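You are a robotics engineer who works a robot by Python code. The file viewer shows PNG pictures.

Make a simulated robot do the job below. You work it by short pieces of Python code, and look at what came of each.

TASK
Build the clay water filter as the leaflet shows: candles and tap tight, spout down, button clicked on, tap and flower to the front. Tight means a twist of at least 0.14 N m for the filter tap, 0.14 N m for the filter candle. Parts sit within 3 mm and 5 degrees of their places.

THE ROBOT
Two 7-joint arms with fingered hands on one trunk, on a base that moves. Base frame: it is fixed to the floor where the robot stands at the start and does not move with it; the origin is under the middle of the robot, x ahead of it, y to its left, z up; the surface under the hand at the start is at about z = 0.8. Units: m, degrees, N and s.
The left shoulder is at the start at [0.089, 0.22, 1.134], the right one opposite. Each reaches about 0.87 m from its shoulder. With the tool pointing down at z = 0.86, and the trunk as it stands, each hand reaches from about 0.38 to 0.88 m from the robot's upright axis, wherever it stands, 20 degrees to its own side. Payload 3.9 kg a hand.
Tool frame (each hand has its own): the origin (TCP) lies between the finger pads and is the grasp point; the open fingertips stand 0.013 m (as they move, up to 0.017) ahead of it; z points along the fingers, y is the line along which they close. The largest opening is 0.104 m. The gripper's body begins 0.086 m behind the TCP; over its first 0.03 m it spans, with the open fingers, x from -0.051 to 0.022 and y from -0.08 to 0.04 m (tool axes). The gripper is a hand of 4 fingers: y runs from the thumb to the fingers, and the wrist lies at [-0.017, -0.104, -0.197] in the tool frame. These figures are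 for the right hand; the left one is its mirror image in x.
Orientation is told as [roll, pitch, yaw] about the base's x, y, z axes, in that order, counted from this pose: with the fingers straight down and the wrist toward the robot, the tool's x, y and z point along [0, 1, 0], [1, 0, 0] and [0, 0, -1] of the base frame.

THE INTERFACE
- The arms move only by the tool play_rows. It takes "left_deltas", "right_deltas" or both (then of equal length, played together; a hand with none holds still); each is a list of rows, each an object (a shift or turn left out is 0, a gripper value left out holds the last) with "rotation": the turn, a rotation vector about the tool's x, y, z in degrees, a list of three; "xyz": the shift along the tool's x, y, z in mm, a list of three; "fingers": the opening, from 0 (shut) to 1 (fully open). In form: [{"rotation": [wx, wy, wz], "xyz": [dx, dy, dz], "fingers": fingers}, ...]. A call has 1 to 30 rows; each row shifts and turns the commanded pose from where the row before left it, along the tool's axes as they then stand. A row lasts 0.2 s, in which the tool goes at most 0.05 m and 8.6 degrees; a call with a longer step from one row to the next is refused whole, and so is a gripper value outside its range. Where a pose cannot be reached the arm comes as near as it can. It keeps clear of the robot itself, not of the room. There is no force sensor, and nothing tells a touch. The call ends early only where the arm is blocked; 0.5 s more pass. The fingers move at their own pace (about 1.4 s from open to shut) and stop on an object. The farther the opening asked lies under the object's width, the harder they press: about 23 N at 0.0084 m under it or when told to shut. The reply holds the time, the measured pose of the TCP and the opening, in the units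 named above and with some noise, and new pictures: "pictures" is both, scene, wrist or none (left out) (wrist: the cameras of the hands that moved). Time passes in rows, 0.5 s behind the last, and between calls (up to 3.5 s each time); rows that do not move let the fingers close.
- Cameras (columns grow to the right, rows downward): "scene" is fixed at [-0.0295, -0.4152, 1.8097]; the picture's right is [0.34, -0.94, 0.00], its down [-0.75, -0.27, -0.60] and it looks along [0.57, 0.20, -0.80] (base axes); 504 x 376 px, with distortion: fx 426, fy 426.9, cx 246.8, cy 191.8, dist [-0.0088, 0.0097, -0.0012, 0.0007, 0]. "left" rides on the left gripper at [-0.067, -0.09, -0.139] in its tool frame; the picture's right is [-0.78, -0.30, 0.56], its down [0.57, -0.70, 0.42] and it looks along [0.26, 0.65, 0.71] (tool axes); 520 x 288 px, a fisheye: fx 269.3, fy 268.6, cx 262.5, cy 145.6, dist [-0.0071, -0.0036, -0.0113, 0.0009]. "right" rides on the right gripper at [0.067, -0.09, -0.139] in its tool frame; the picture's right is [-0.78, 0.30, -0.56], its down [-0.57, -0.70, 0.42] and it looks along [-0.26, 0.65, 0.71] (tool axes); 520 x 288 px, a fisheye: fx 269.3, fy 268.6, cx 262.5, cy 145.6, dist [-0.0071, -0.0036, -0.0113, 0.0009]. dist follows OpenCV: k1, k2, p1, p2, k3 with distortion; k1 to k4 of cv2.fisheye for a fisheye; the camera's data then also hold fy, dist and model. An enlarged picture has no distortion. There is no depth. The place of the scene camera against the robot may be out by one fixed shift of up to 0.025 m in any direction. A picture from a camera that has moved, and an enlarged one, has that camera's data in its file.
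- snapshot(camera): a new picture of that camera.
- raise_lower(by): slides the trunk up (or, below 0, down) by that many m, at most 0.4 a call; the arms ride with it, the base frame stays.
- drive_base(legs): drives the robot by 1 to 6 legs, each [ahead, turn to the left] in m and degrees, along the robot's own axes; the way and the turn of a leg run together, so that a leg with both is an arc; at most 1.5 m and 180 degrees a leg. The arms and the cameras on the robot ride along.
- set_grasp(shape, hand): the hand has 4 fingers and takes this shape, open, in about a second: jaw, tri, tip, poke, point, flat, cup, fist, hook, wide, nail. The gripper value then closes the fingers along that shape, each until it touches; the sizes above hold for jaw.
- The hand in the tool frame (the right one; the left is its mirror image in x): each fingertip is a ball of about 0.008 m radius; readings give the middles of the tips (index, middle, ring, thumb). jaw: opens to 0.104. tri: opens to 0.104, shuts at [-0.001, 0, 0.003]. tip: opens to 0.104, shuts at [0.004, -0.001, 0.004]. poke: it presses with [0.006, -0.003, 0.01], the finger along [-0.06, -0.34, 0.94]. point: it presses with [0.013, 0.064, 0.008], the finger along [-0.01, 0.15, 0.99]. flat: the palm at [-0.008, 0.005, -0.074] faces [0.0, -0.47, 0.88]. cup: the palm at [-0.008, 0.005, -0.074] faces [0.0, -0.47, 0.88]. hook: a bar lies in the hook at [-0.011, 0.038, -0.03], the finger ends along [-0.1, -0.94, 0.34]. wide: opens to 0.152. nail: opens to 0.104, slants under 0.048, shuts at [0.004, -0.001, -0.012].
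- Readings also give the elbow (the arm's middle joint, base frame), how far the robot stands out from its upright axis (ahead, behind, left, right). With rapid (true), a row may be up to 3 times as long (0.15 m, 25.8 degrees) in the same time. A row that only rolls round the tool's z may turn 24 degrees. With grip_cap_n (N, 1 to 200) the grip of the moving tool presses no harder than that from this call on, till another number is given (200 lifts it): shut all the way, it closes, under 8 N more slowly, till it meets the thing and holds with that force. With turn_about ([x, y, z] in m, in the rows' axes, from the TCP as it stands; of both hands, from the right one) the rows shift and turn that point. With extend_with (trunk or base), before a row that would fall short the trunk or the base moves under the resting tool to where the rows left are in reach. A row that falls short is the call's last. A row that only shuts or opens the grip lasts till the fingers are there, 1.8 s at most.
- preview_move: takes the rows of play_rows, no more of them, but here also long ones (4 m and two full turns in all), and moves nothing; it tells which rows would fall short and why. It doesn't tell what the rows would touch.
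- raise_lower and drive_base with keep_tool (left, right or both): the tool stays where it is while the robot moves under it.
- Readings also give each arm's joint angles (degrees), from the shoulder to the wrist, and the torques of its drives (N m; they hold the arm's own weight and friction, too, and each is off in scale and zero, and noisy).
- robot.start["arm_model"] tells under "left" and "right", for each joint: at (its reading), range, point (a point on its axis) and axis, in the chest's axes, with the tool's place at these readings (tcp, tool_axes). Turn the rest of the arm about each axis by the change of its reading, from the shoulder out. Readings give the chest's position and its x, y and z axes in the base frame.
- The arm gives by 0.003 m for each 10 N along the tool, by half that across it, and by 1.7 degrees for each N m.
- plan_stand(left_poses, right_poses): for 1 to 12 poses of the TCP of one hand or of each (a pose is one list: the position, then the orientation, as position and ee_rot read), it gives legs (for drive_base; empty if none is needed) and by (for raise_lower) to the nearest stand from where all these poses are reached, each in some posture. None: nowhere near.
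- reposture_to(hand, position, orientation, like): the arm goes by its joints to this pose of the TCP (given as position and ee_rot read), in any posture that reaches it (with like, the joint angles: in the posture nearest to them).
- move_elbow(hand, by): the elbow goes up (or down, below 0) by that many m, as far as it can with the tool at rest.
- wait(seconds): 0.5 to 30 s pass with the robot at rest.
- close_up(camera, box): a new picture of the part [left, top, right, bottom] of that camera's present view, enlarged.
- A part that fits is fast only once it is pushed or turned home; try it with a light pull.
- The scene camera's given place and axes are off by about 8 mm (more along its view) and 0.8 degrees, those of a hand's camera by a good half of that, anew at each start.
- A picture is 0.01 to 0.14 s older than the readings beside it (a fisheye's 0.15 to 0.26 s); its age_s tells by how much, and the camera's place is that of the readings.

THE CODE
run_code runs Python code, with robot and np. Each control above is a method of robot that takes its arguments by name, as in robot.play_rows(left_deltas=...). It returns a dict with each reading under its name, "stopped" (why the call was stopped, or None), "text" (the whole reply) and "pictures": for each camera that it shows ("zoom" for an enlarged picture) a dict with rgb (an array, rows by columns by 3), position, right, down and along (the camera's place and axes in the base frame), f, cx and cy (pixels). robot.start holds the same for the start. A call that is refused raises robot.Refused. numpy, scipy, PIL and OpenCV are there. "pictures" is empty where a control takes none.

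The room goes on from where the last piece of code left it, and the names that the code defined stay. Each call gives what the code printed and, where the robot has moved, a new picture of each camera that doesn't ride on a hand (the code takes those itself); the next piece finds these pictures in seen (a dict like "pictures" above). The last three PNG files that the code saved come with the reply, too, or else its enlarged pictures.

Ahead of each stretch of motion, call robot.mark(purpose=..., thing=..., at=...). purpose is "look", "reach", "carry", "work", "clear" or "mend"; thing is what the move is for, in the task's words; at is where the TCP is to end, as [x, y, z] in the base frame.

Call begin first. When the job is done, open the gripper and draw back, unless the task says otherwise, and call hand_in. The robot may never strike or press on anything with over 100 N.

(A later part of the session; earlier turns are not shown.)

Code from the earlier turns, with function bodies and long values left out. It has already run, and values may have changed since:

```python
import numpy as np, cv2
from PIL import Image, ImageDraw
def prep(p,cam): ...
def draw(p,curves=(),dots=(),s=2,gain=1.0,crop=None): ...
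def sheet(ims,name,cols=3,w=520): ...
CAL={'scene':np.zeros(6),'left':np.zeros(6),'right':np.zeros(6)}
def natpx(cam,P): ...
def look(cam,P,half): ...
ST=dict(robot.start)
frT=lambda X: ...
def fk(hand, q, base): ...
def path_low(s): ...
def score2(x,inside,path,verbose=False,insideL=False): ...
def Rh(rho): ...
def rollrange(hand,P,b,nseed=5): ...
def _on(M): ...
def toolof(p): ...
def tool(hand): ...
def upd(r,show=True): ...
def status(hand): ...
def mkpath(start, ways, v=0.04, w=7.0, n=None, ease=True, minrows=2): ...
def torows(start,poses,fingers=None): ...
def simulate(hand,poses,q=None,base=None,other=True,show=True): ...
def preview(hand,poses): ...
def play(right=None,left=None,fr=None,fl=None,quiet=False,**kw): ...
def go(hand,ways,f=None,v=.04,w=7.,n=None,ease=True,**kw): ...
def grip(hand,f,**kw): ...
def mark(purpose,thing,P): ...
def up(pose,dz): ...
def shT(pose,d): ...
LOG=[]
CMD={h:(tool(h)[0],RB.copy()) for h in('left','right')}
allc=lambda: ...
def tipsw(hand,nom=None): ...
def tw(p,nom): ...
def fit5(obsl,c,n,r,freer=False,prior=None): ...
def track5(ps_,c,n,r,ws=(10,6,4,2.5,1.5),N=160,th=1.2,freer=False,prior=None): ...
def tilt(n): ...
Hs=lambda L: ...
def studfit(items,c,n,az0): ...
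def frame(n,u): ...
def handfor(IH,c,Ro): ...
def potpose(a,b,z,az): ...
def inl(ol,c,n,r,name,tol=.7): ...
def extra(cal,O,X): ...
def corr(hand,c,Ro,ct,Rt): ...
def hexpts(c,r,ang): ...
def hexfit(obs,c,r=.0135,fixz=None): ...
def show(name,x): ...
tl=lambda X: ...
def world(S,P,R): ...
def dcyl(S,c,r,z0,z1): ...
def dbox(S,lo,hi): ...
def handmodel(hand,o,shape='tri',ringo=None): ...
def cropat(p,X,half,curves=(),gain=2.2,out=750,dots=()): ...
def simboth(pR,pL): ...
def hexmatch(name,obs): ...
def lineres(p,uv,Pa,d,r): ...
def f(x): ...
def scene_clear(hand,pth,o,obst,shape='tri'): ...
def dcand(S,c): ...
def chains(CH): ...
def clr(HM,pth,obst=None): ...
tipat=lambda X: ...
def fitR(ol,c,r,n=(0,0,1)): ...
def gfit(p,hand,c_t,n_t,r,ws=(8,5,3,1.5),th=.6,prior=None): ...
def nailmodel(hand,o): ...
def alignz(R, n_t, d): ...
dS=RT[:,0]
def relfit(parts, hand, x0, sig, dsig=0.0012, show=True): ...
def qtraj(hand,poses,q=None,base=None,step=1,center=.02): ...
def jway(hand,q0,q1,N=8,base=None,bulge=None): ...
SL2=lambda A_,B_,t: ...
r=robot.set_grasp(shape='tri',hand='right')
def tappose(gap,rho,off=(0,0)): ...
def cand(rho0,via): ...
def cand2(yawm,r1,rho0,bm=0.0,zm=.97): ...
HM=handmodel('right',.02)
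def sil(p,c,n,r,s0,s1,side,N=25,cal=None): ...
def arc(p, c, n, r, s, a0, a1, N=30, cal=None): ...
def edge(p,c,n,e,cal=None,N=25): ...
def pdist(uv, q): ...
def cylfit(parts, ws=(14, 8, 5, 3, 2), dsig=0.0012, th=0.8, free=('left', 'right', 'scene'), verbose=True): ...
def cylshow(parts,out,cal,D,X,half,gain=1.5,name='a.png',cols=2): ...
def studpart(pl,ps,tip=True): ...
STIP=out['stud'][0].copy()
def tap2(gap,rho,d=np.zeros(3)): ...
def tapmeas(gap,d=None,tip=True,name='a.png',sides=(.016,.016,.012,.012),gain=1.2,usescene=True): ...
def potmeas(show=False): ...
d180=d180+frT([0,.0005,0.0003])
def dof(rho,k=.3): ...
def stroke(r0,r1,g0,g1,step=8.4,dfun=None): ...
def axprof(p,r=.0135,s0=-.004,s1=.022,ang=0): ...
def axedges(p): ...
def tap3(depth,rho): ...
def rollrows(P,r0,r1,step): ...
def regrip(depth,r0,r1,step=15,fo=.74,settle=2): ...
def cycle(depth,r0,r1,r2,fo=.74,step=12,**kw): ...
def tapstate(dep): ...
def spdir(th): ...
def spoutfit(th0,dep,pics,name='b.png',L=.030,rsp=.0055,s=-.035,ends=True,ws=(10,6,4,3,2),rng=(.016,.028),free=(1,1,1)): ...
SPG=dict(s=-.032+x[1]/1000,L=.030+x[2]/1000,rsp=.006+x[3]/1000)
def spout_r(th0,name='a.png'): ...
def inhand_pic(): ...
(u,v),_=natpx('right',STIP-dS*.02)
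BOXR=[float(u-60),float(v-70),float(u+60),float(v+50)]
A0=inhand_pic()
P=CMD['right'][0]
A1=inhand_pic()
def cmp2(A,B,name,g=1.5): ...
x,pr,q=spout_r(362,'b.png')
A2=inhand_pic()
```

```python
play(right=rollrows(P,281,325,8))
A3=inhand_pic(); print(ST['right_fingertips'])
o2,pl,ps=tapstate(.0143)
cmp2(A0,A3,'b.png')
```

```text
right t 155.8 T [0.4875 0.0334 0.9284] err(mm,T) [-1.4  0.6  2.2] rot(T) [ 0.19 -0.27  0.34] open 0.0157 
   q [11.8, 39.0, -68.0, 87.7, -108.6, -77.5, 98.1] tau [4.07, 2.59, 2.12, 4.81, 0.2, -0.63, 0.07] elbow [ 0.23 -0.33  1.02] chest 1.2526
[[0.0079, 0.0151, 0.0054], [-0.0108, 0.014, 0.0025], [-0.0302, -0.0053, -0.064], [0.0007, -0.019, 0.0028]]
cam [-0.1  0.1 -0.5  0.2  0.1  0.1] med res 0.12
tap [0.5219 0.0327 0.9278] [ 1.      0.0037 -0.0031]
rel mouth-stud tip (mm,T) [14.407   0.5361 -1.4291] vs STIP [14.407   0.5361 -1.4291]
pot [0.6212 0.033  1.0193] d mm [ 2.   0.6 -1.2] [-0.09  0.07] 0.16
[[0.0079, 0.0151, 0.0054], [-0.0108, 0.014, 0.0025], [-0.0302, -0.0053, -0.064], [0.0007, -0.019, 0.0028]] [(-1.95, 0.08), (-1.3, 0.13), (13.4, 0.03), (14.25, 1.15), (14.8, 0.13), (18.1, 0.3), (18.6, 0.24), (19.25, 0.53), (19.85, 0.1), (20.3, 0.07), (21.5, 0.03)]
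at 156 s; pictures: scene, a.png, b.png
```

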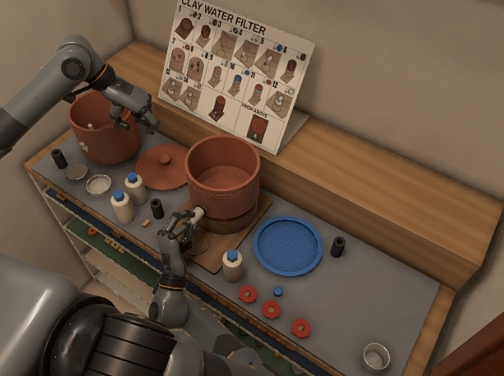

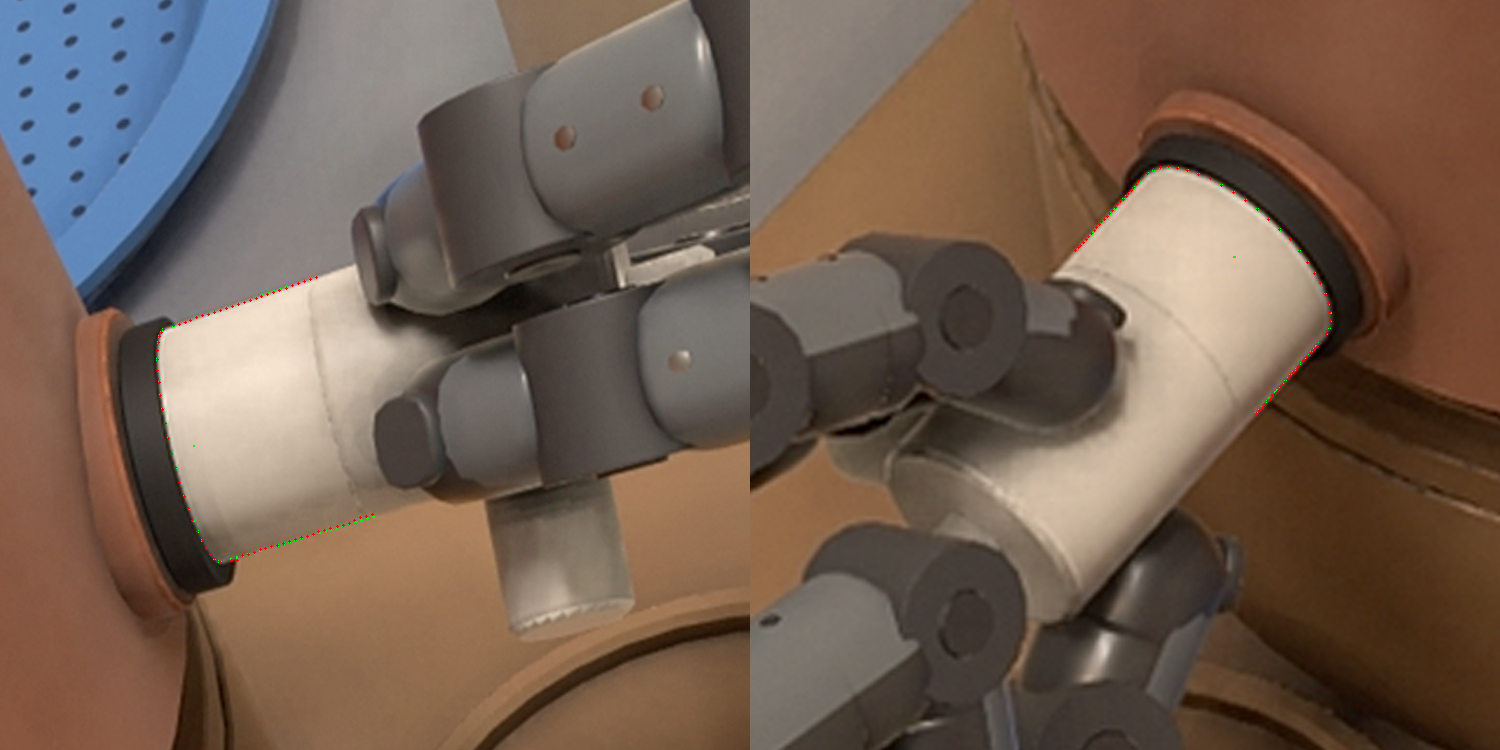

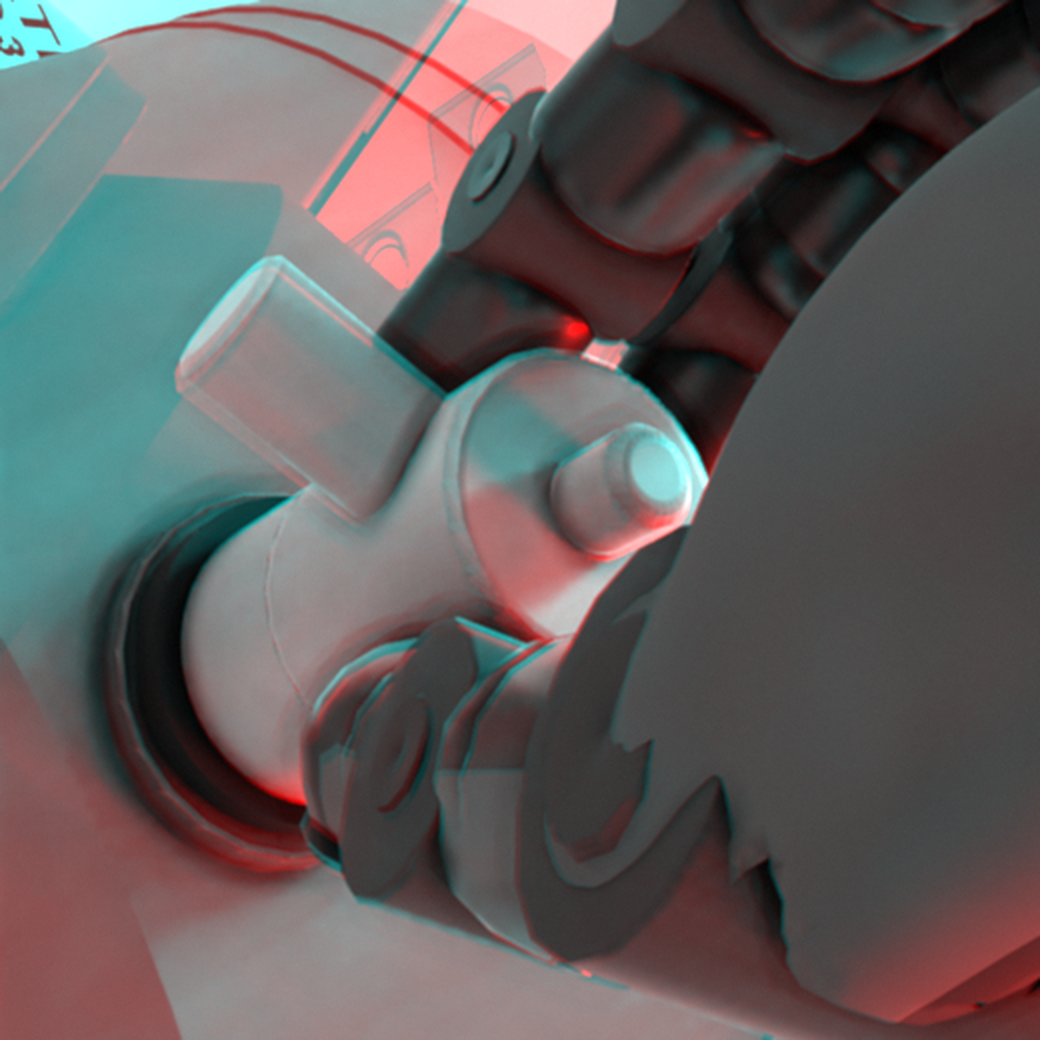

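```python
play(right=rollrows(P,325,366,8))
A4=inhand_pic(); print(ST['right_fingertips'])
o2,pl,ps=tapstate(.0145)
cmp2(A0,A4,'b.png')
pz=look('left',STIP+dS*.014,.02); cropat(pz,STIP+dS*.014,.018,[],2.5).save('c.png')
```

```text
right t 157.7 T [0.4879 0.0334 0.9277] err(mm,T) [-1.1  0.6  1.4] rot(T) [-0.06 -0.56  0.18] open 0.0156 
   q [10.9, 22.9, -64.1, 72.5, -106.5, -97.7, 132.2] tau [3.96, 0.0, 1.6, 3.92, 0.5, -0.95, 0.09] elbow [ 0.21 -0.26  0.98] chest 1.2526
[[0.0079, 0.0151, 0.0054], [-0.0109, 0.0148, 0.004], [-0.0302, -0.0053, -0.064], [-0.0036, -0.0189, 0.0026]]
cam [-0.9  0.1 -4.8  0.   0.3  0. ] med res 0.12
tap [0.521  0.0318 0.9295] [ 1.      0.0037 -0.0011]
rel mouth-stud tip (mm,T) [13.4727 -0.3814  0.2829] vs STIP [13.4727 -0.3814  0.2829]
pot [0.6207 0.0326 1.0199] d mm [ 1.5  0.1 -0.6] [ 0.05 -0.08] 0.13
[[0.0079, 0.0151, 0.0054], [-0.0109, 0.0148, 0.004], [-0.0302, -0.0053, -0.064], [-0.0036, -0.0189, 0.0026]] [(-3.3, 0.04), (-2.05, 0.07), (-1.4, 0.12), (13.2, 0.03), (14.1, 1.18), (14.6, 0.15), (17.95, 0.28), (18.45, 0.29), (18.95, 0.52), (19.55, 0.08), (20.0, 0.06), (20.55, 0.03), (21.1, 0.03)]
at 158 s; pictures: scene, a.png, b.png, c.png
```

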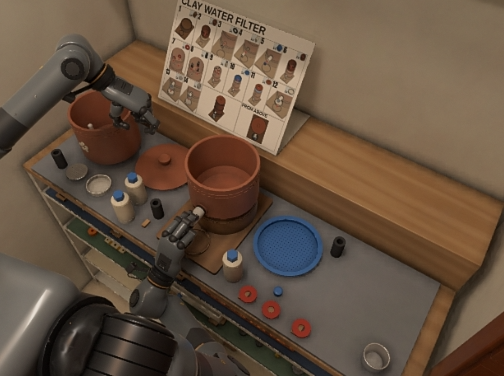

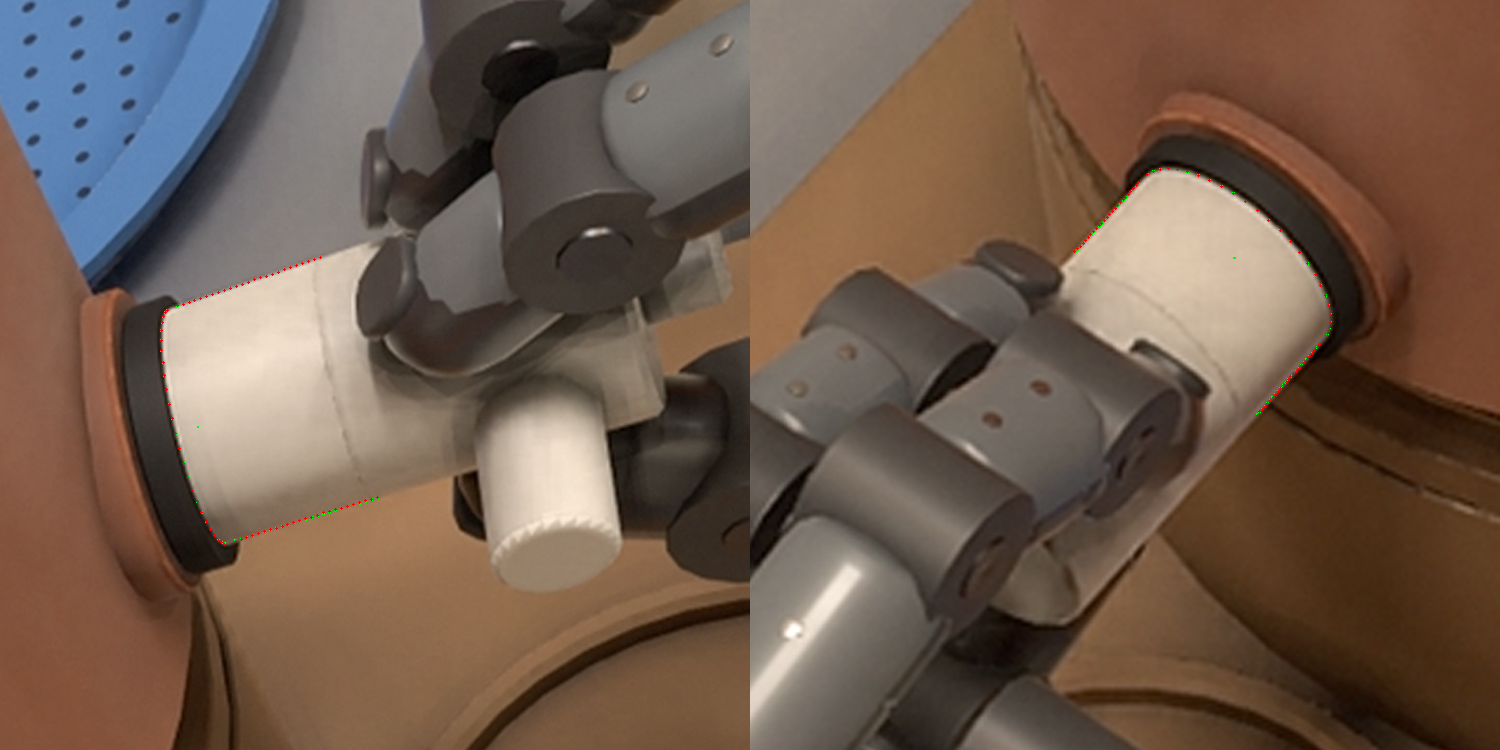

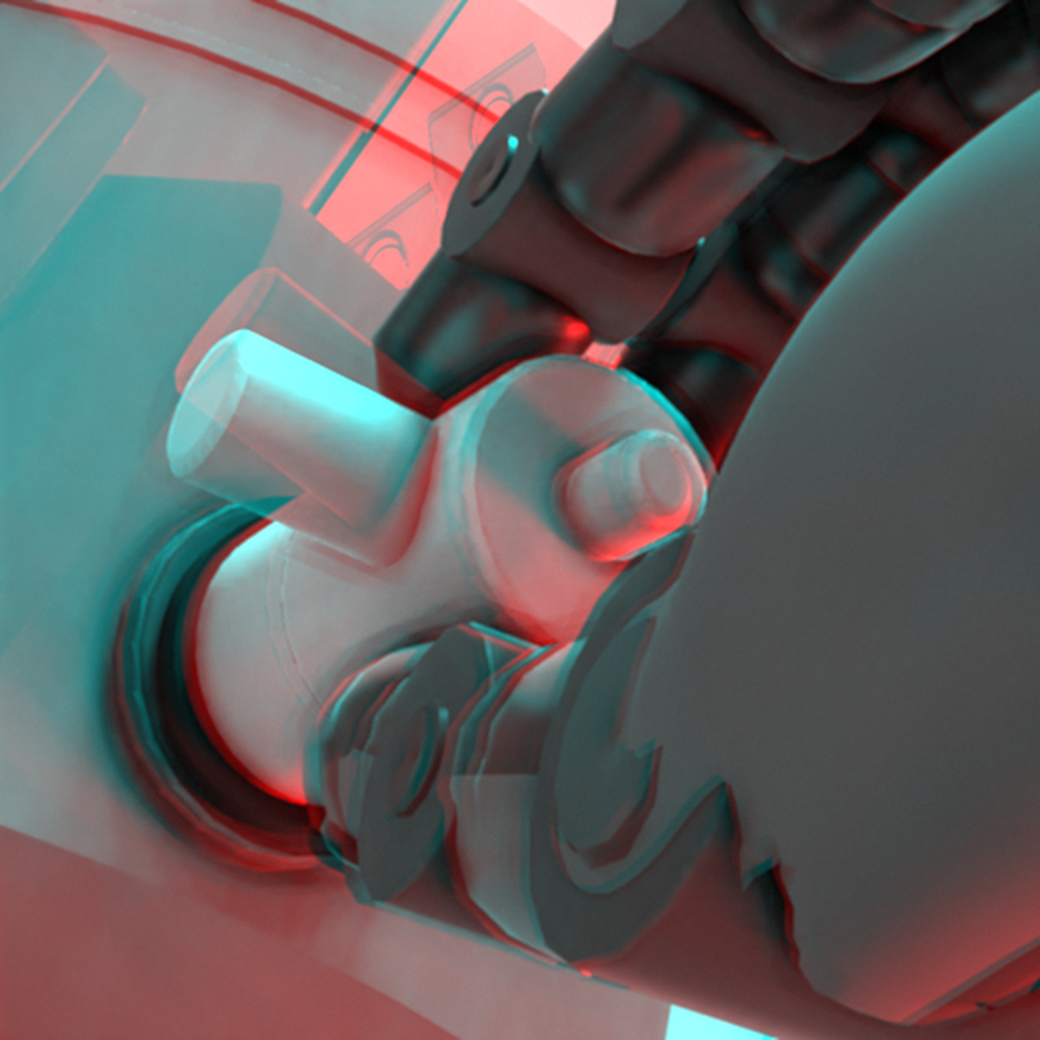

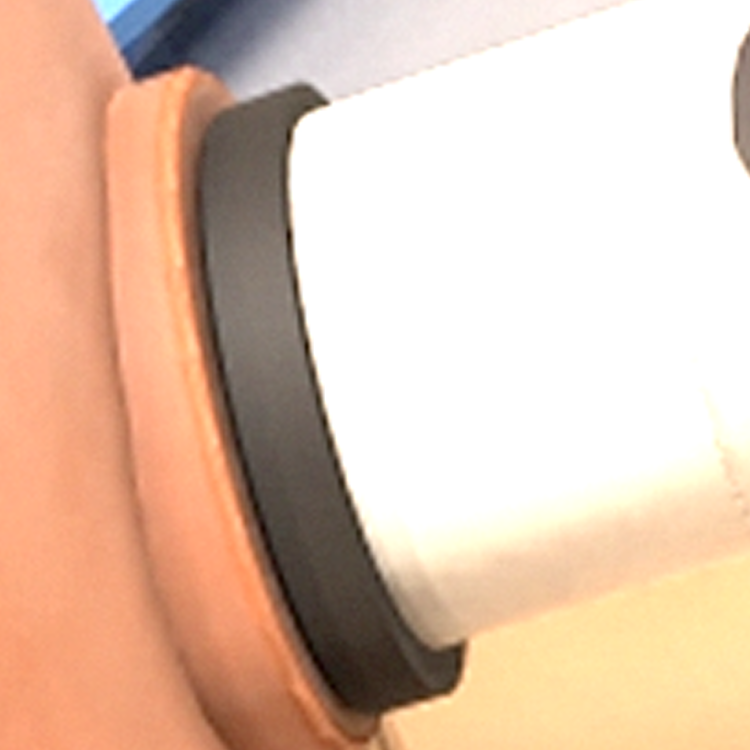

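View /tmp/leaf.png

```text
The path /tmp/leaf.png does not exist. Please provide a valid path.
```

```python
x=spoutfit(83,.0134,[(pl,range(6))],free=(0,0,0),name='c.png',rng=(.020,.027),**SPG)
import os; print(os.getcwd())
z=robot.close_up(camera='scene',box=[200,15,290,85])['pictures']['zoom']
Image.fromarray(z['rgb']).resize((1260,940),Image.LANCZOS).save('a.png')
pL=look('left',frT([.84,.17,1.08]),.12); draw(pL,[],s=2).save('b.png')
```

```text
spout angle 88.1 [ 0.    0.   -0.   -4.02  1.91] +- 0.43
/workdir/runs/start0
at 158 s; pictures: c.png, a.png, b.png
```

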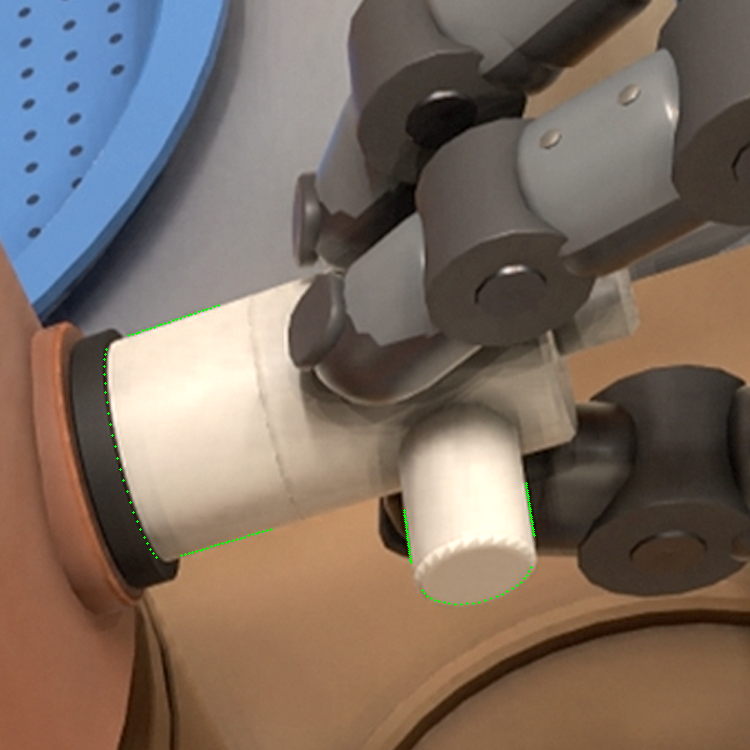

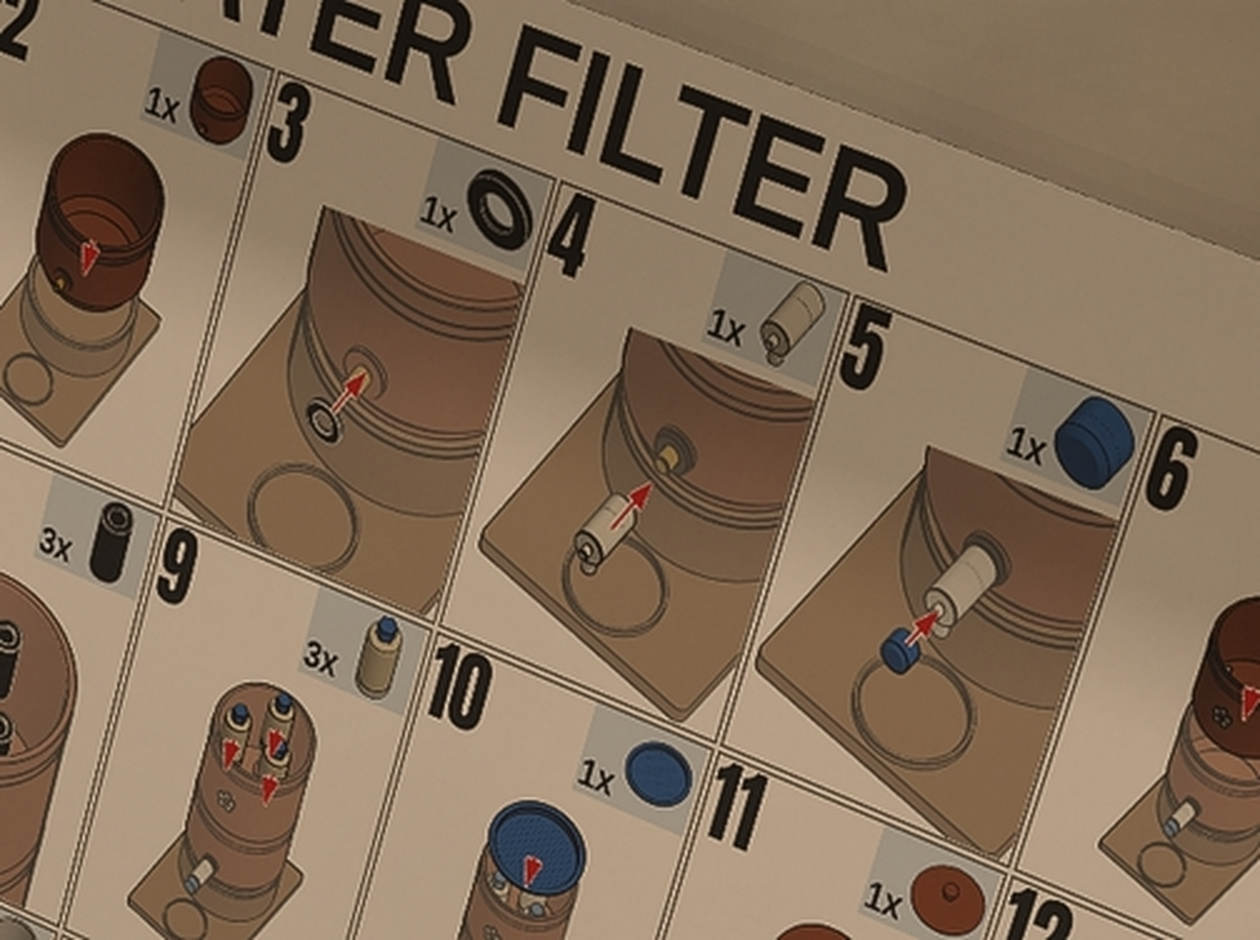

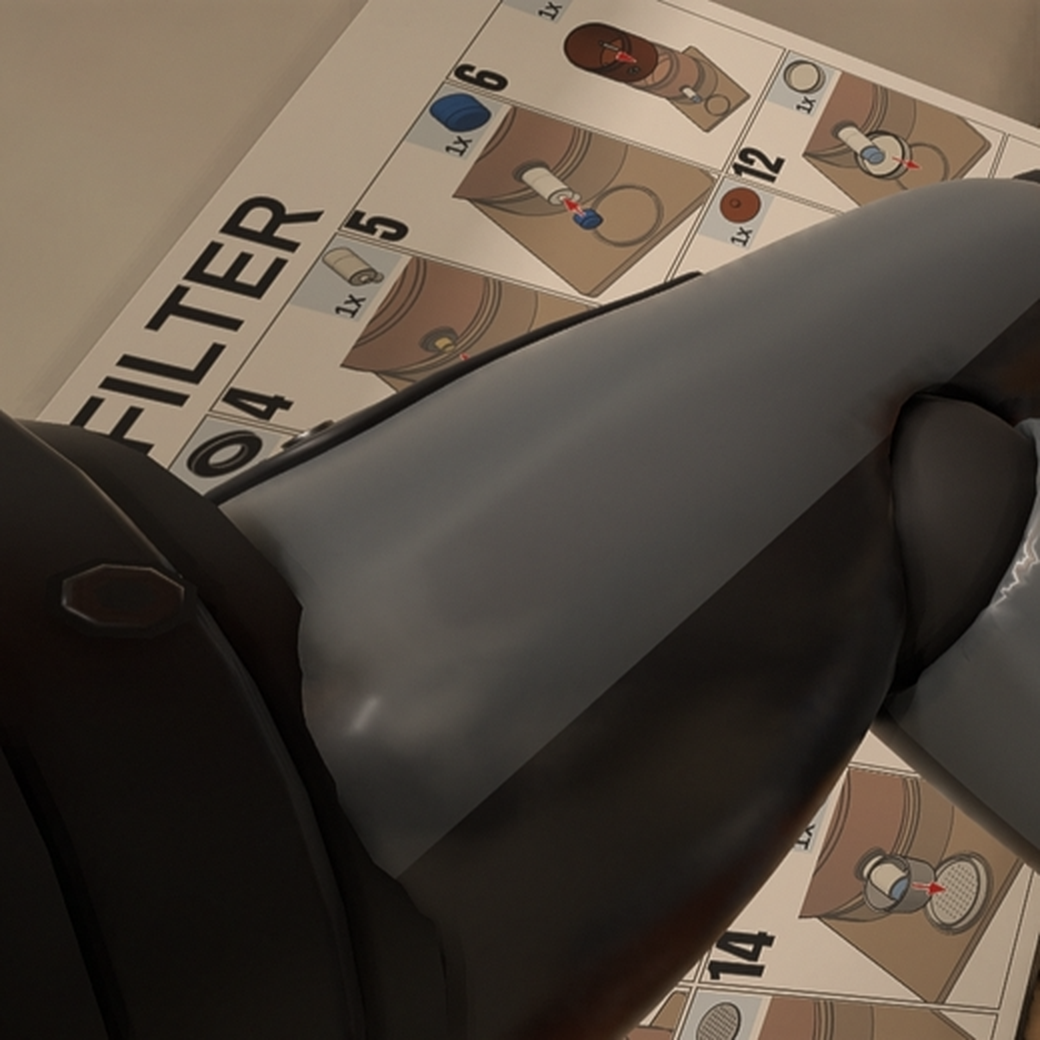

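```python
def twist(hand,q,tau,base,gp=(0,0,.003)):
    p,R,ps_,ax=fk(hand,q,base); G=p+R@np.array(gp)
    Jf=np.cross(ax,G-ps_); Jm=ax@R[:,2]
    out=[]
    for idx in ([4,5,6],):
        u,s,vt=np.linalg.svd(Jf[idx].T); c=vt[-1]; c=c/(c@Jm[idx])
        gm=np.cross(ax[idx],(p+R@np.array([-.01,-.05,-.12]))-ps_[idx])@np.array([0,0,9.81])
        out+=[c@tau[idx],c@gm,np.round(c,2),round(s[-1],3)]
    return out
for L in LOG[-16:]:
    t=twist(L[0],L[8],L[9],L[10]); print(L[1],round(L[8][6]),'%.3f grav/kg %.3f'%(t[0],t[1]),t[2],t[3])
print([k for k in ST])
```

```text
38 -56 0.085 grav/kg 0.047 [-0.16  0.12  1.08] 0.009
39 -57 0.111 grav/kg 0.047 [-0.16  0.12  1.09] 0.009
40 -57 0.114 grav/kg 0.046 [-0.16  0.12  1.09] 0.009
41 -58 0.105 grav/kg 0.045 [-0.16  0.12  1.09] 0.009
42 41 0.342 grav/kg 0.128 [-0.09 -0.19  1.15] 0.005
43 125 0.118 grav/kg 0.061 [ 0.17 -0.1   1.15] 0.009
44 -68 0.070 grav/kg 0.036 [-0.13  0.15  1.09] 0.007
45 126 0.058 grav/kg 0.062 [ 0.17 -0.1   1.15] 0.009
47 126 0.115 grav/kg 0.064 [ 0.17 -0.1   1.14] 0.009
49 127 0.062 grav/kg 0.063 [ 0.17 -0.1   1.14] 0.009
51 127 0.119 grav/kg 0.063 [ 0.17 -0.09  1.14] 0.009
53 23 0.265 grav/kg 0.116 [-0.18 -0.18  1.24] 0.007
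54 34 0.267 grav/kg 0.117 [-0.14 -0.2   1.21] 0.006
55 52 0.271 grav/kg 0.126 [-0.06 -0.21  1.15] 0.003
56 98 0.200 grav/kg 0.121 [ 0.11 -0.16  1.1 ] 0.006
57 132 0.266 grav/kg 0.052 [ 0.18 -0.08  1.14] 0.01
['stopped', 'text', 't', 'left_position', 'left_ee_rot', 'left_opening', 'left_shape', 'left_fingertips', 'left_joint angles', 'left_joint torques', 'left_elbow', 'right_position', 'right_ee_rot', 'right_opening', 'right_shape', 'right_fingertips', 'right_joint angles', 'right_joint torques', 'right_elbow', 'trunk travel left (down, up)', 'robot x, y, heading', 'stands out', 'chest position', 'chest axes', 'pictures', 'arm_model', "right joints allow a turn about the tool's z of", "left joints allow a turn about the tool's z of"]
at 158 s; pictures: none, as the robot has not moved
```

```python
def rd(hand,n=12):
    T=[];Q=[]
    for i in range(n):
        r=robot.preview_move(**{hand+'_deltas':[{'xyz':[0,0,0]}]})
        T.append(r[hand+'_joint torques']);Q.append(r[hand+'_joint angles'])
    return np.array(Q),np.array(T),r
Q,T,r=rd('right',6); print(T,r['t'])
r=robot.snapshot(camera='right'); print(r.get('right_joint torques'),r.get('t')); print(r['text'][:1500])
```

```text
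Traceback (most recent call last):
  File "code123", line 7, in <module>
    Q,T,r=rd('right',6); print(T,r['t'])
          ~~^^^^^^^^^^^
  File "code123", line 5, in rd
    T.append(r[hand+'_joint torques']);Q.append(r[hand+'_joint angles'])
             ~^^^^^^^^^^^^^^^^^^^^^^^
KeyError: 'right_joint torques'
at 158 s; pictures: scene
```

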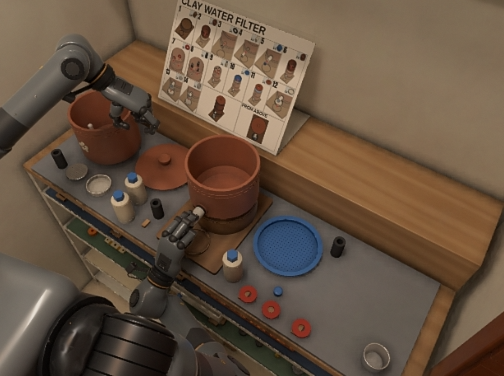

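```python
r=robot.snapshot(camera='right'); print([k for k in r]); print(r['text'][:1500])
r=robot.preview_move(right_deltas=[{'xyz':[0,0,0]}]); print([k for k in r]); print(r['text'][:600])
print(ST["right joints allow a turn about the tool's z of"])
```

```text
['stopped', 'text', 'taken', 'pictures']
taken
['stopped', 'text', 'every row is in reach', 'right fingertips at the last pose, as now bent (base frame)', 'pictures']
every row is in reach
right fingertips at the last pose, as now bent (base frame): [[0.486, -0.084, 0.942], [0.481, -0.102, 0.94], [0.411, -0.101, 0.918], [0.483, -0.089, 0.907]]
[50.0, -290.0]
at 158 s; pictures: scene
```

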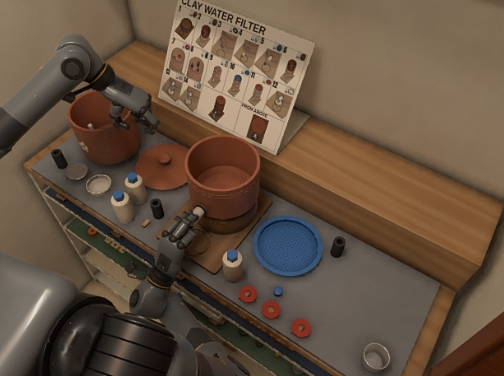

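```python
def gapfit(p,th=None,verbose=True):
    # axial distance from boss rim to the tap's mouth edge, both by their near-side arcs
    ini=axedges(p); s_t=max([e for e in ini if 6<e[0]<16],key=lambda e:e[1])[0]/1000
    parts={'tap':dict(c=STIP+dS*s_t,n=dS,sp=2.,sn=.01,E=[(p,[('s',.01285,-.006,-.001,1),('s',.01285,-.006,-.001,-1),('a',.01285,0,-70,70)])])}
    return parts
def hz(): return look('left',STIP+dS*.014,.024)
REF=[(1068,hz(),look('left',STIP-dS*.005,.055))]
mark('work','filter tap',P)
play(right=[(P,Rh(366))]+rollrows(P,366,384,6),grip_cap_n=200)
A5=inhand_pic(); print(ST['right_fingertips'],twist('right',*LOG[-1][8:11])[:2])
pl=look('left',STIP-dS*.005,.055)
x=spoutfit(92,.0134,[(pl,range(6))],free=(0,0,0),name='c.png',rng=(.020,.027),**SPG)
potmeas(); cmp2(A4,A5,'b.png')
```

```text
right t 159.8 T [0.4865 0.0328 0.9275] err(mm,T) [-2.4  0.   1.2] rot(T) [-0.16 -0.43  0.11] open 0.0136 
   q [10.1, 16.4, -61.5, 68.5, -102.6, -103.2, 147.0] tau [4.02, -1.14, 1.12, 4.32, 0.66, -0.86, 0.01] elbow [ 0.2  -0.24  0.98] chest 1.2526
[[0.0082, 0.0145, 0.0051], [-0.0109, 0.0148, 0.004], [-0.0302, -0.0053, -0.064], [-0.0025, -0.0185, 0.002]] [np.float64(0.16695581788297534), np.float64(0.007928431856856362)]
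spout angle 101.2 [ 0.    0.   -0.   -4.    1.01] +- 0.32
pot [0.6206 0.0325 1.0199] d mm [ 1.3  0.1 -0.5] [ 0.04 -0.09] 0.13
at 160 s; pictures: scene, c.png, b.png
```

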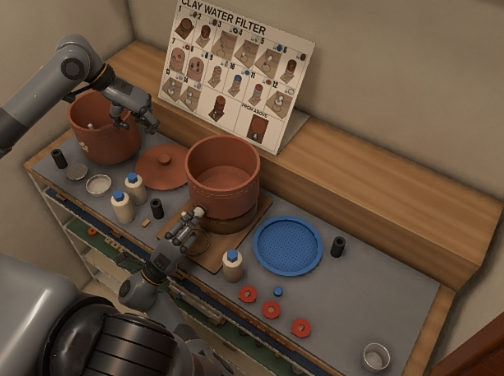

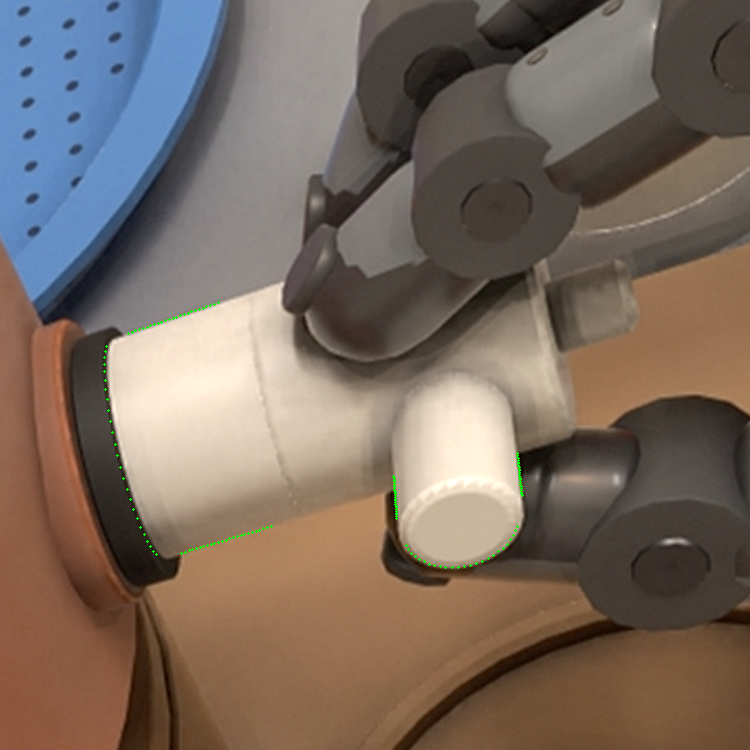

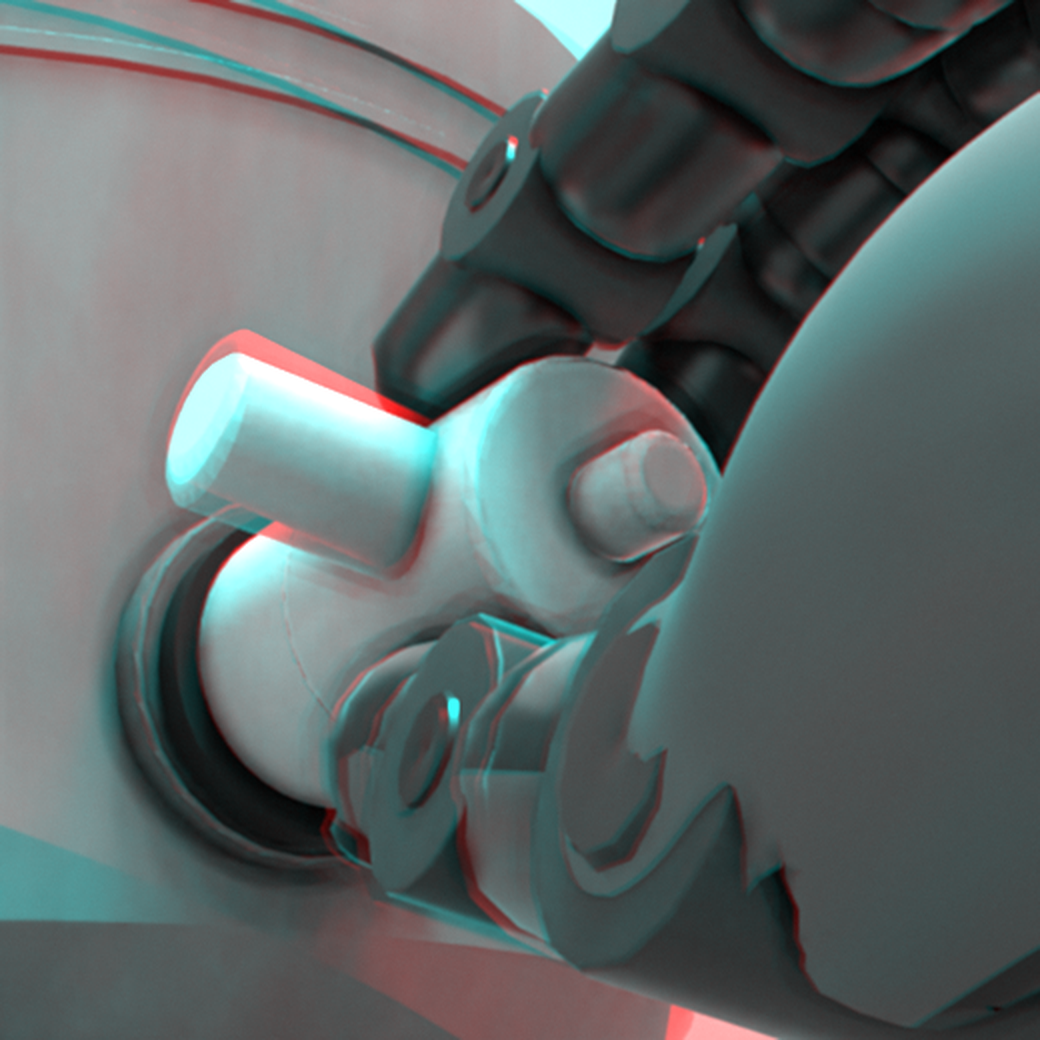

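```python
pth=rollrows(P,384,406,6)
print(clr(HM,pth)); simulate('right',pth); preview('right',pth)
play(right=pth)
A6=inhand_pic(); print(ST['right_fingertips'],twist('right',*LOG[-1][8:11])[:2])
pl=look('left',STIP-dS*.005,.055)
x=spoutfit(115,.0134,[(pl,range(6))],free=(0,0,0),name='c.png',rng=(.020,.027),**SPG)
potmeas(); cmp2(A5,A6,'b.png'); print([(float(a),float(b)) for a,b in axedges(pl)])
```

```text
{'pot': (25.6, 0), 'stud': (7.9, 4)}
sim right rows 5 ikerr 0.0000 margin 7 env 0.046 torso 0.018 other 0.281 [   5.    7.  -53.   66. -102. -103.  165.]
preview: every row is in reach
right 
right t 161.5 T [0.4871 0.0343 0.9296] err(mm,T) [-1.9  1.5  3.3] rot(T) [-0.74 -0.59  0.1 ] open 0.0133 
   q [7.3, 8.7, -55.9, 66.7, -99.5, -105.1, 164.2] tau [0.98, -2.13, 0.9, 3.39, 1.73, -0.52, 0.08] elbow [ 0.18 -0.2   0.97] chest 1.2523
[[0.0075, 0.0122, 0.0038], [-0.0106, 0.0185, 0.0029], [-0.0302, -0.0053, -0.064], [0.0004, -0.0174, 0.002]] [np.float64(0.4128949465715899), np.float64(-0.04751685215843296)]
spout angle 101.8 [-0.   -0.   -0.    2.77 -4.17] +- 0.32
pot [0.6196 0.033  1.02  ] d mm [ 0.3  0.6 -0.5] [ 0.04 -0.05] 0.19
[(-3.65, 0.08), (-3.05, 0.11), (11.55, 0.04), (12.45, 1.19), (12.95, 0.12), (16.2, 0.29), (17.2, 0.54), (17.8, 0.08), (18.25, 0.06), (18.8, 0.03), (19.5, 0.03), (21.1, 0.15), (21.75, 0.06)]
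at 163 s; pictures: scene, c.png, b.png
```

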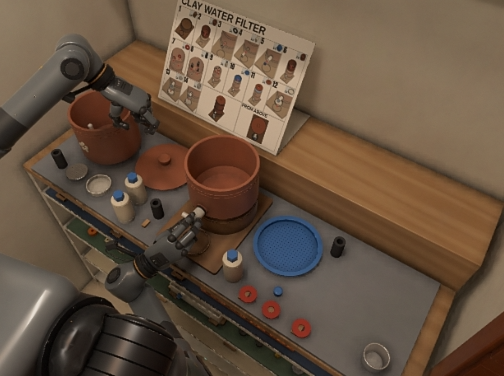

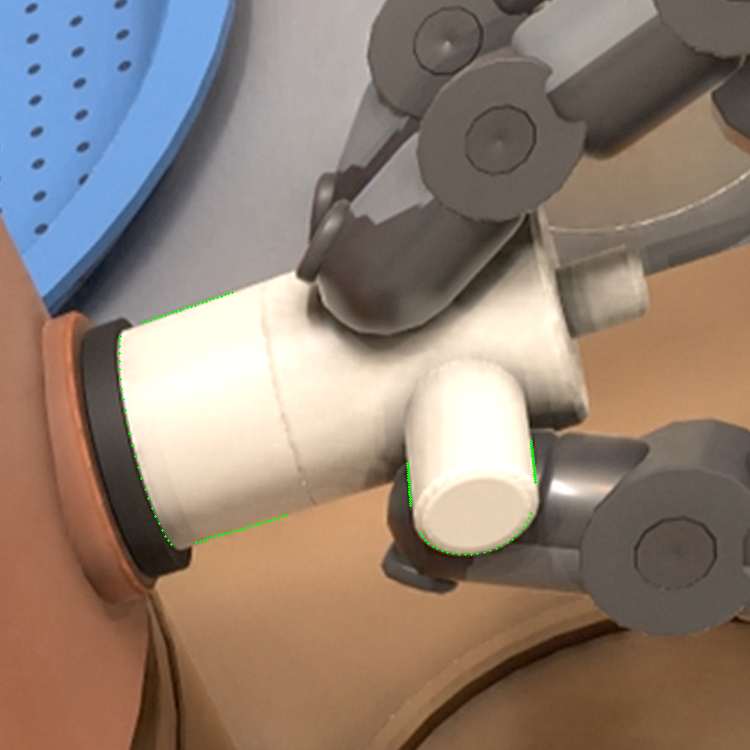

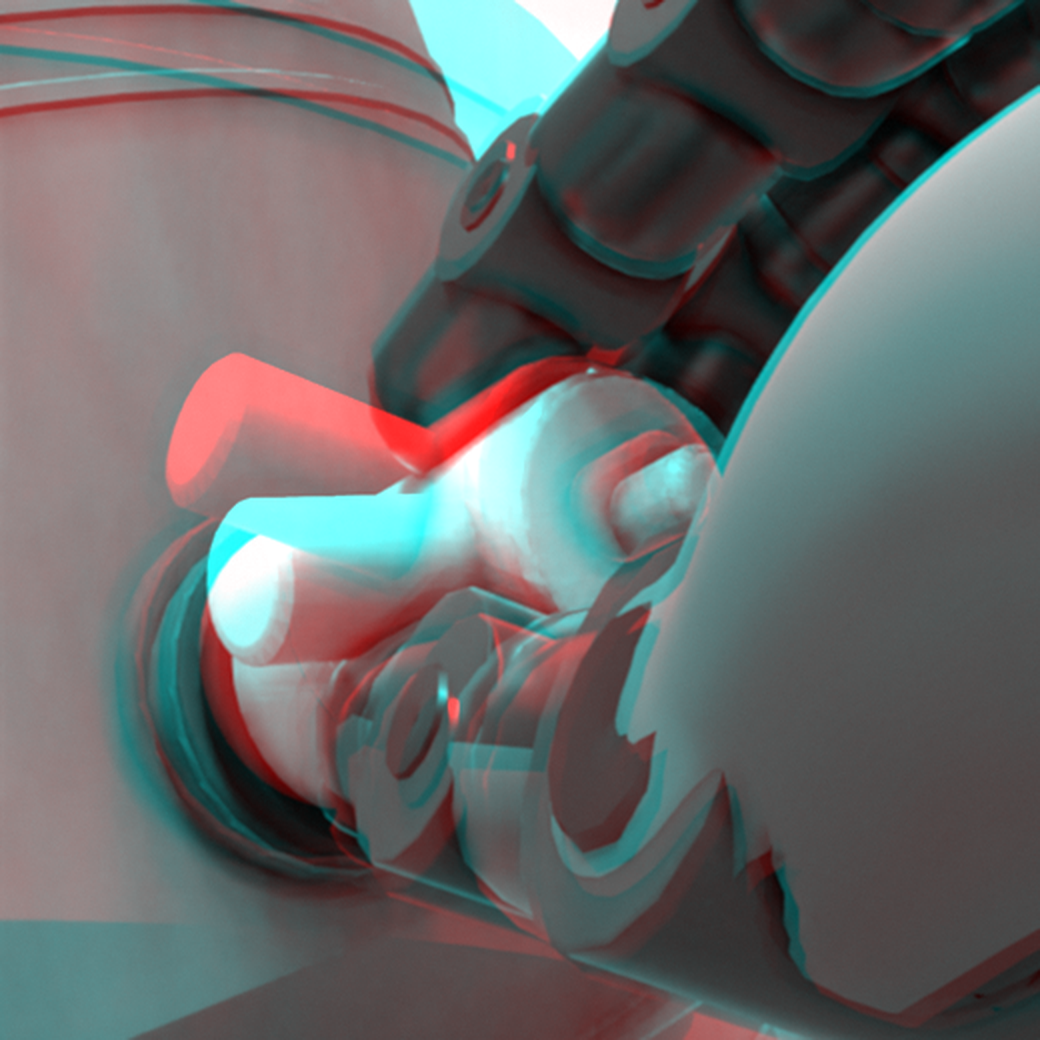

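```python
mark('mend','filter tap',P)
play(right=rollrows(P,406,345,9))
print(ST['right_fingertips'],twist('right',*LOG[-1][8:11])[:2])
pl=look('left',STIP-dS*.005,.055)
x=spoutfit(55,.0134,[(pl,range(6))],free=(0,0,0),name='c.png',rng=(.020,.027),ws=(20,14,8,4,2),**SPG)
potmeas()
```

```text
right t 165.5 T [0.4859 0.0354 0.9263] err(mm,T) [-3.   2.5 -0. ] rot(T) [ 0.4  -0.07  0.13] open 0.0139 
   q [9.2, 29.9, -63.5, 79.6, -111.4, -86.6, 115.5] tau [6.19, 2.5, 3.05, 4.6, 0.44, -1.07, -0.03] elbow [ 0.22 -0.3   1.  ] chest 1.253
[[0.0087, 0.0107, 0.0033], [-0.0109, 0.0155, 0.0034], [-0.0302, -0.0053, -0.064], [0.0011, -0.0187, 0.0031]] [np.float64(0.1633898893368374), np.float64(0.09386790949496851)]
spout angle 28.8 [  0.    -0.     0.    -1.41 -12.88] +- 1.17
pot [0.6193 0.0319 1.0211] d mm [ 0.1 -0.5  0.6] [-0.27  0.16] 0.2
at 167 s; pictures: scene, c.png
```

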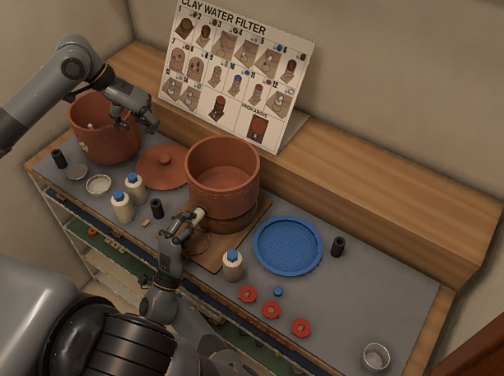

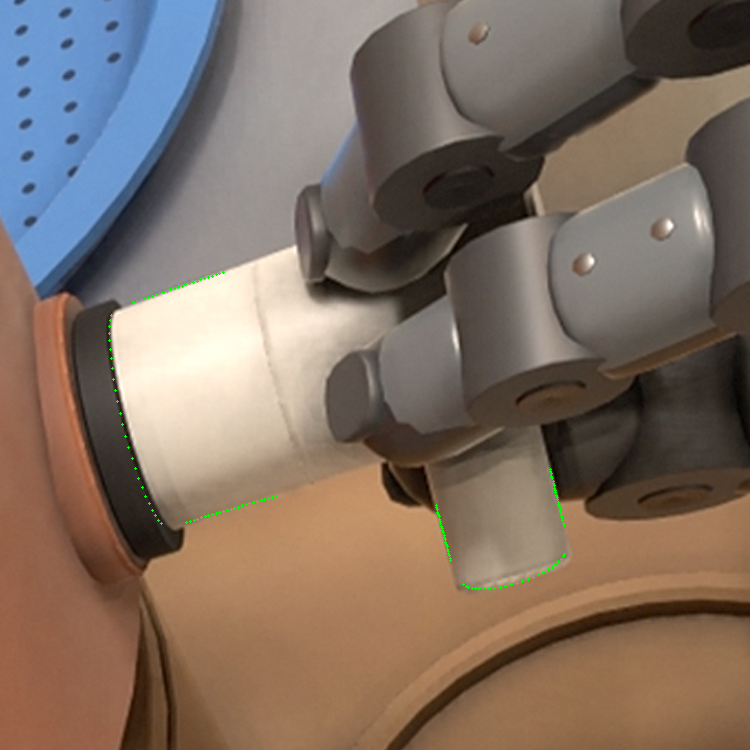

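```python
TH_=np.array([0,-.0465,0])
def thumbpose(th,r,depth,rho):
    P0,R=tap3(depth,rho); return (P0+spdir(th)*r-R@TH_,R)
def crank(th0,th1,dep0,dep1,rho,r=.029,step=24):
    N=int(np.ceil(abs(th1-th0)/step))+1; sp=np.ones(N); sp[-1]=.3; sp[-2]=.7; t=np.cumsum(sp)/sp.sum()
    return [thumbpose(th0+(th1-th0)*x,r,dep0+(dep1-dep0)*x,rho) for x in t]
d0=.0133
a=mkpath(CMD['right'],[tap3(d0,345)],n=4,ease=False)
b=[thumbpose(th,r,d0,rho) for th,r,rho in[(356,.0465,349),(372,.0465,355),(392,.0465,362),(414,.0465,369),(434,.0455,375),(448,.040,380),(450,.032,382),(438,.029,382)]]
c1=crank(438,438-360,d0,d0-.0014,382); c2=crank(78,167-720,d0-.0014,d0-.004,382)
HMo=handmodel('right',.077)
print(clr(HMo,a+b+c1+c2)); simulate('right',a+b+c1+c2); preview('right',b+c1)
# distance of hand to tap body
def bodyd(pose,dep):
    S=world(HMo,*pose); w=S[:,:3]-(STIP+dS*dep-d180); s=w@dS; r=np.linalg.norm(w-np.outer(s,dS),axis=1)
    d1=np.hypot(np.maximum(r-.013,0),np.maximum(-.043-s,0)); d2=np.hypot(np.maximum(r-.004,0),np.maximum(-.051-s,0)); return (np.minimum(d1,d2)-S[:,3]).min()
print(min(bodyd(p,d0) for p in b+c1))
```

```text
{'pot': (25.8, 9), 'stud': (14.3, 20)}
sim right rows 56 ikerr 0.0000 margin 18 env 0.038 torso 0.035 other 0.241 [   2.   20.  -52.   87. -111.  -91.  137.]
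preview: every row is in reach
right 
0.005575108485185571
at 167 s; pictures: scene
```

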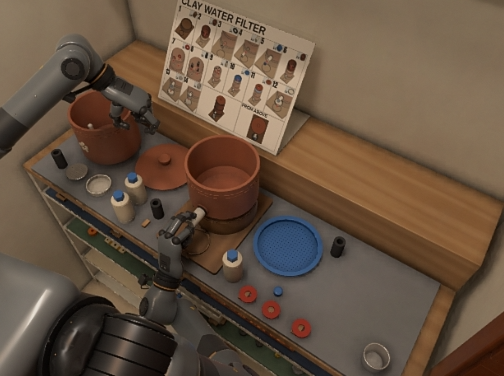

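```python
mark('mend','filter tap',c1[-1][0])
play(right=a+b+c1,fr={0:.74})
print(ST['right_fingertips'])
o2,pl,ps=tapstate(.0115)
sheet([cropat(p,STIP-dS*.015,.055,[],1.4) for p in (pl,ps)],'b.png',2,750)
x=spoutfit(46,.0116,[(pl,range(6))],free=(0,0,0),name='c.png',rng=(.020,.027),ws=(14,8,4,2),**SPG)
```

```text
right t 174.3 T [0.4851 0.0441 0.9639] err(mm,T) [-2.4  0.3  0.5] rot(T) [0.16 0.   0.02] open 0.0796 
   q [8.6, 17.5, -59.2, 76.7, -105.6, -98.9, 139.3] tau [5.78, -1.52, 2.58, 6.15, -0.16, -0.46, -0.03] elbow [ 0.2  -0.24  0.98] chest 1.253
[[0.0107, 0.0464, 0.0044], [-0.011, 0.0465, 0.0045], [-0.0291, -0.0065, -0.0541], [-0.0002, -0.0479, 0.0033]]
cam [ 0.3  0.3 -0.4  0.4 -0.1  0.1] med res 0.1
tap [0.5189 0.0287 0.9295] [ 0.9996  0.0294 -0.0037]
rel mouth-stud tip (mm,T) [11.3467 -3.4473  0.3017] vs STIP [11.3467 -3.4473  0.3017]
pot [0.6193 0.0319 1.021 ] d mm [ 0.1 -0.5  0.5] [-0.24  0.17] 0.21
[[0.0107, 0.0464, 0.0044], [-0.011, 0.0465, 0.0045], [-0.0291, -0.0065, -0.0541], [-0.0002, -0.0479, 0.0033]] [(9.65, 0.03), (10.85, 1.1), (11.45, 0.08), (11.8, 0.09), (12.7, 0.17), (16.25, 0.21), (17.2, 0.51), (17.85, 0.06), (18.3, 0.05), (19.0, 0.03), (21.4, 0.12)]
spout angle 51.8 [ -0.    -0.     0.    -0.57 -13.1 ] +- 0.0
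at 175 s; pictures: scene, a.png, b.png, c.png
```

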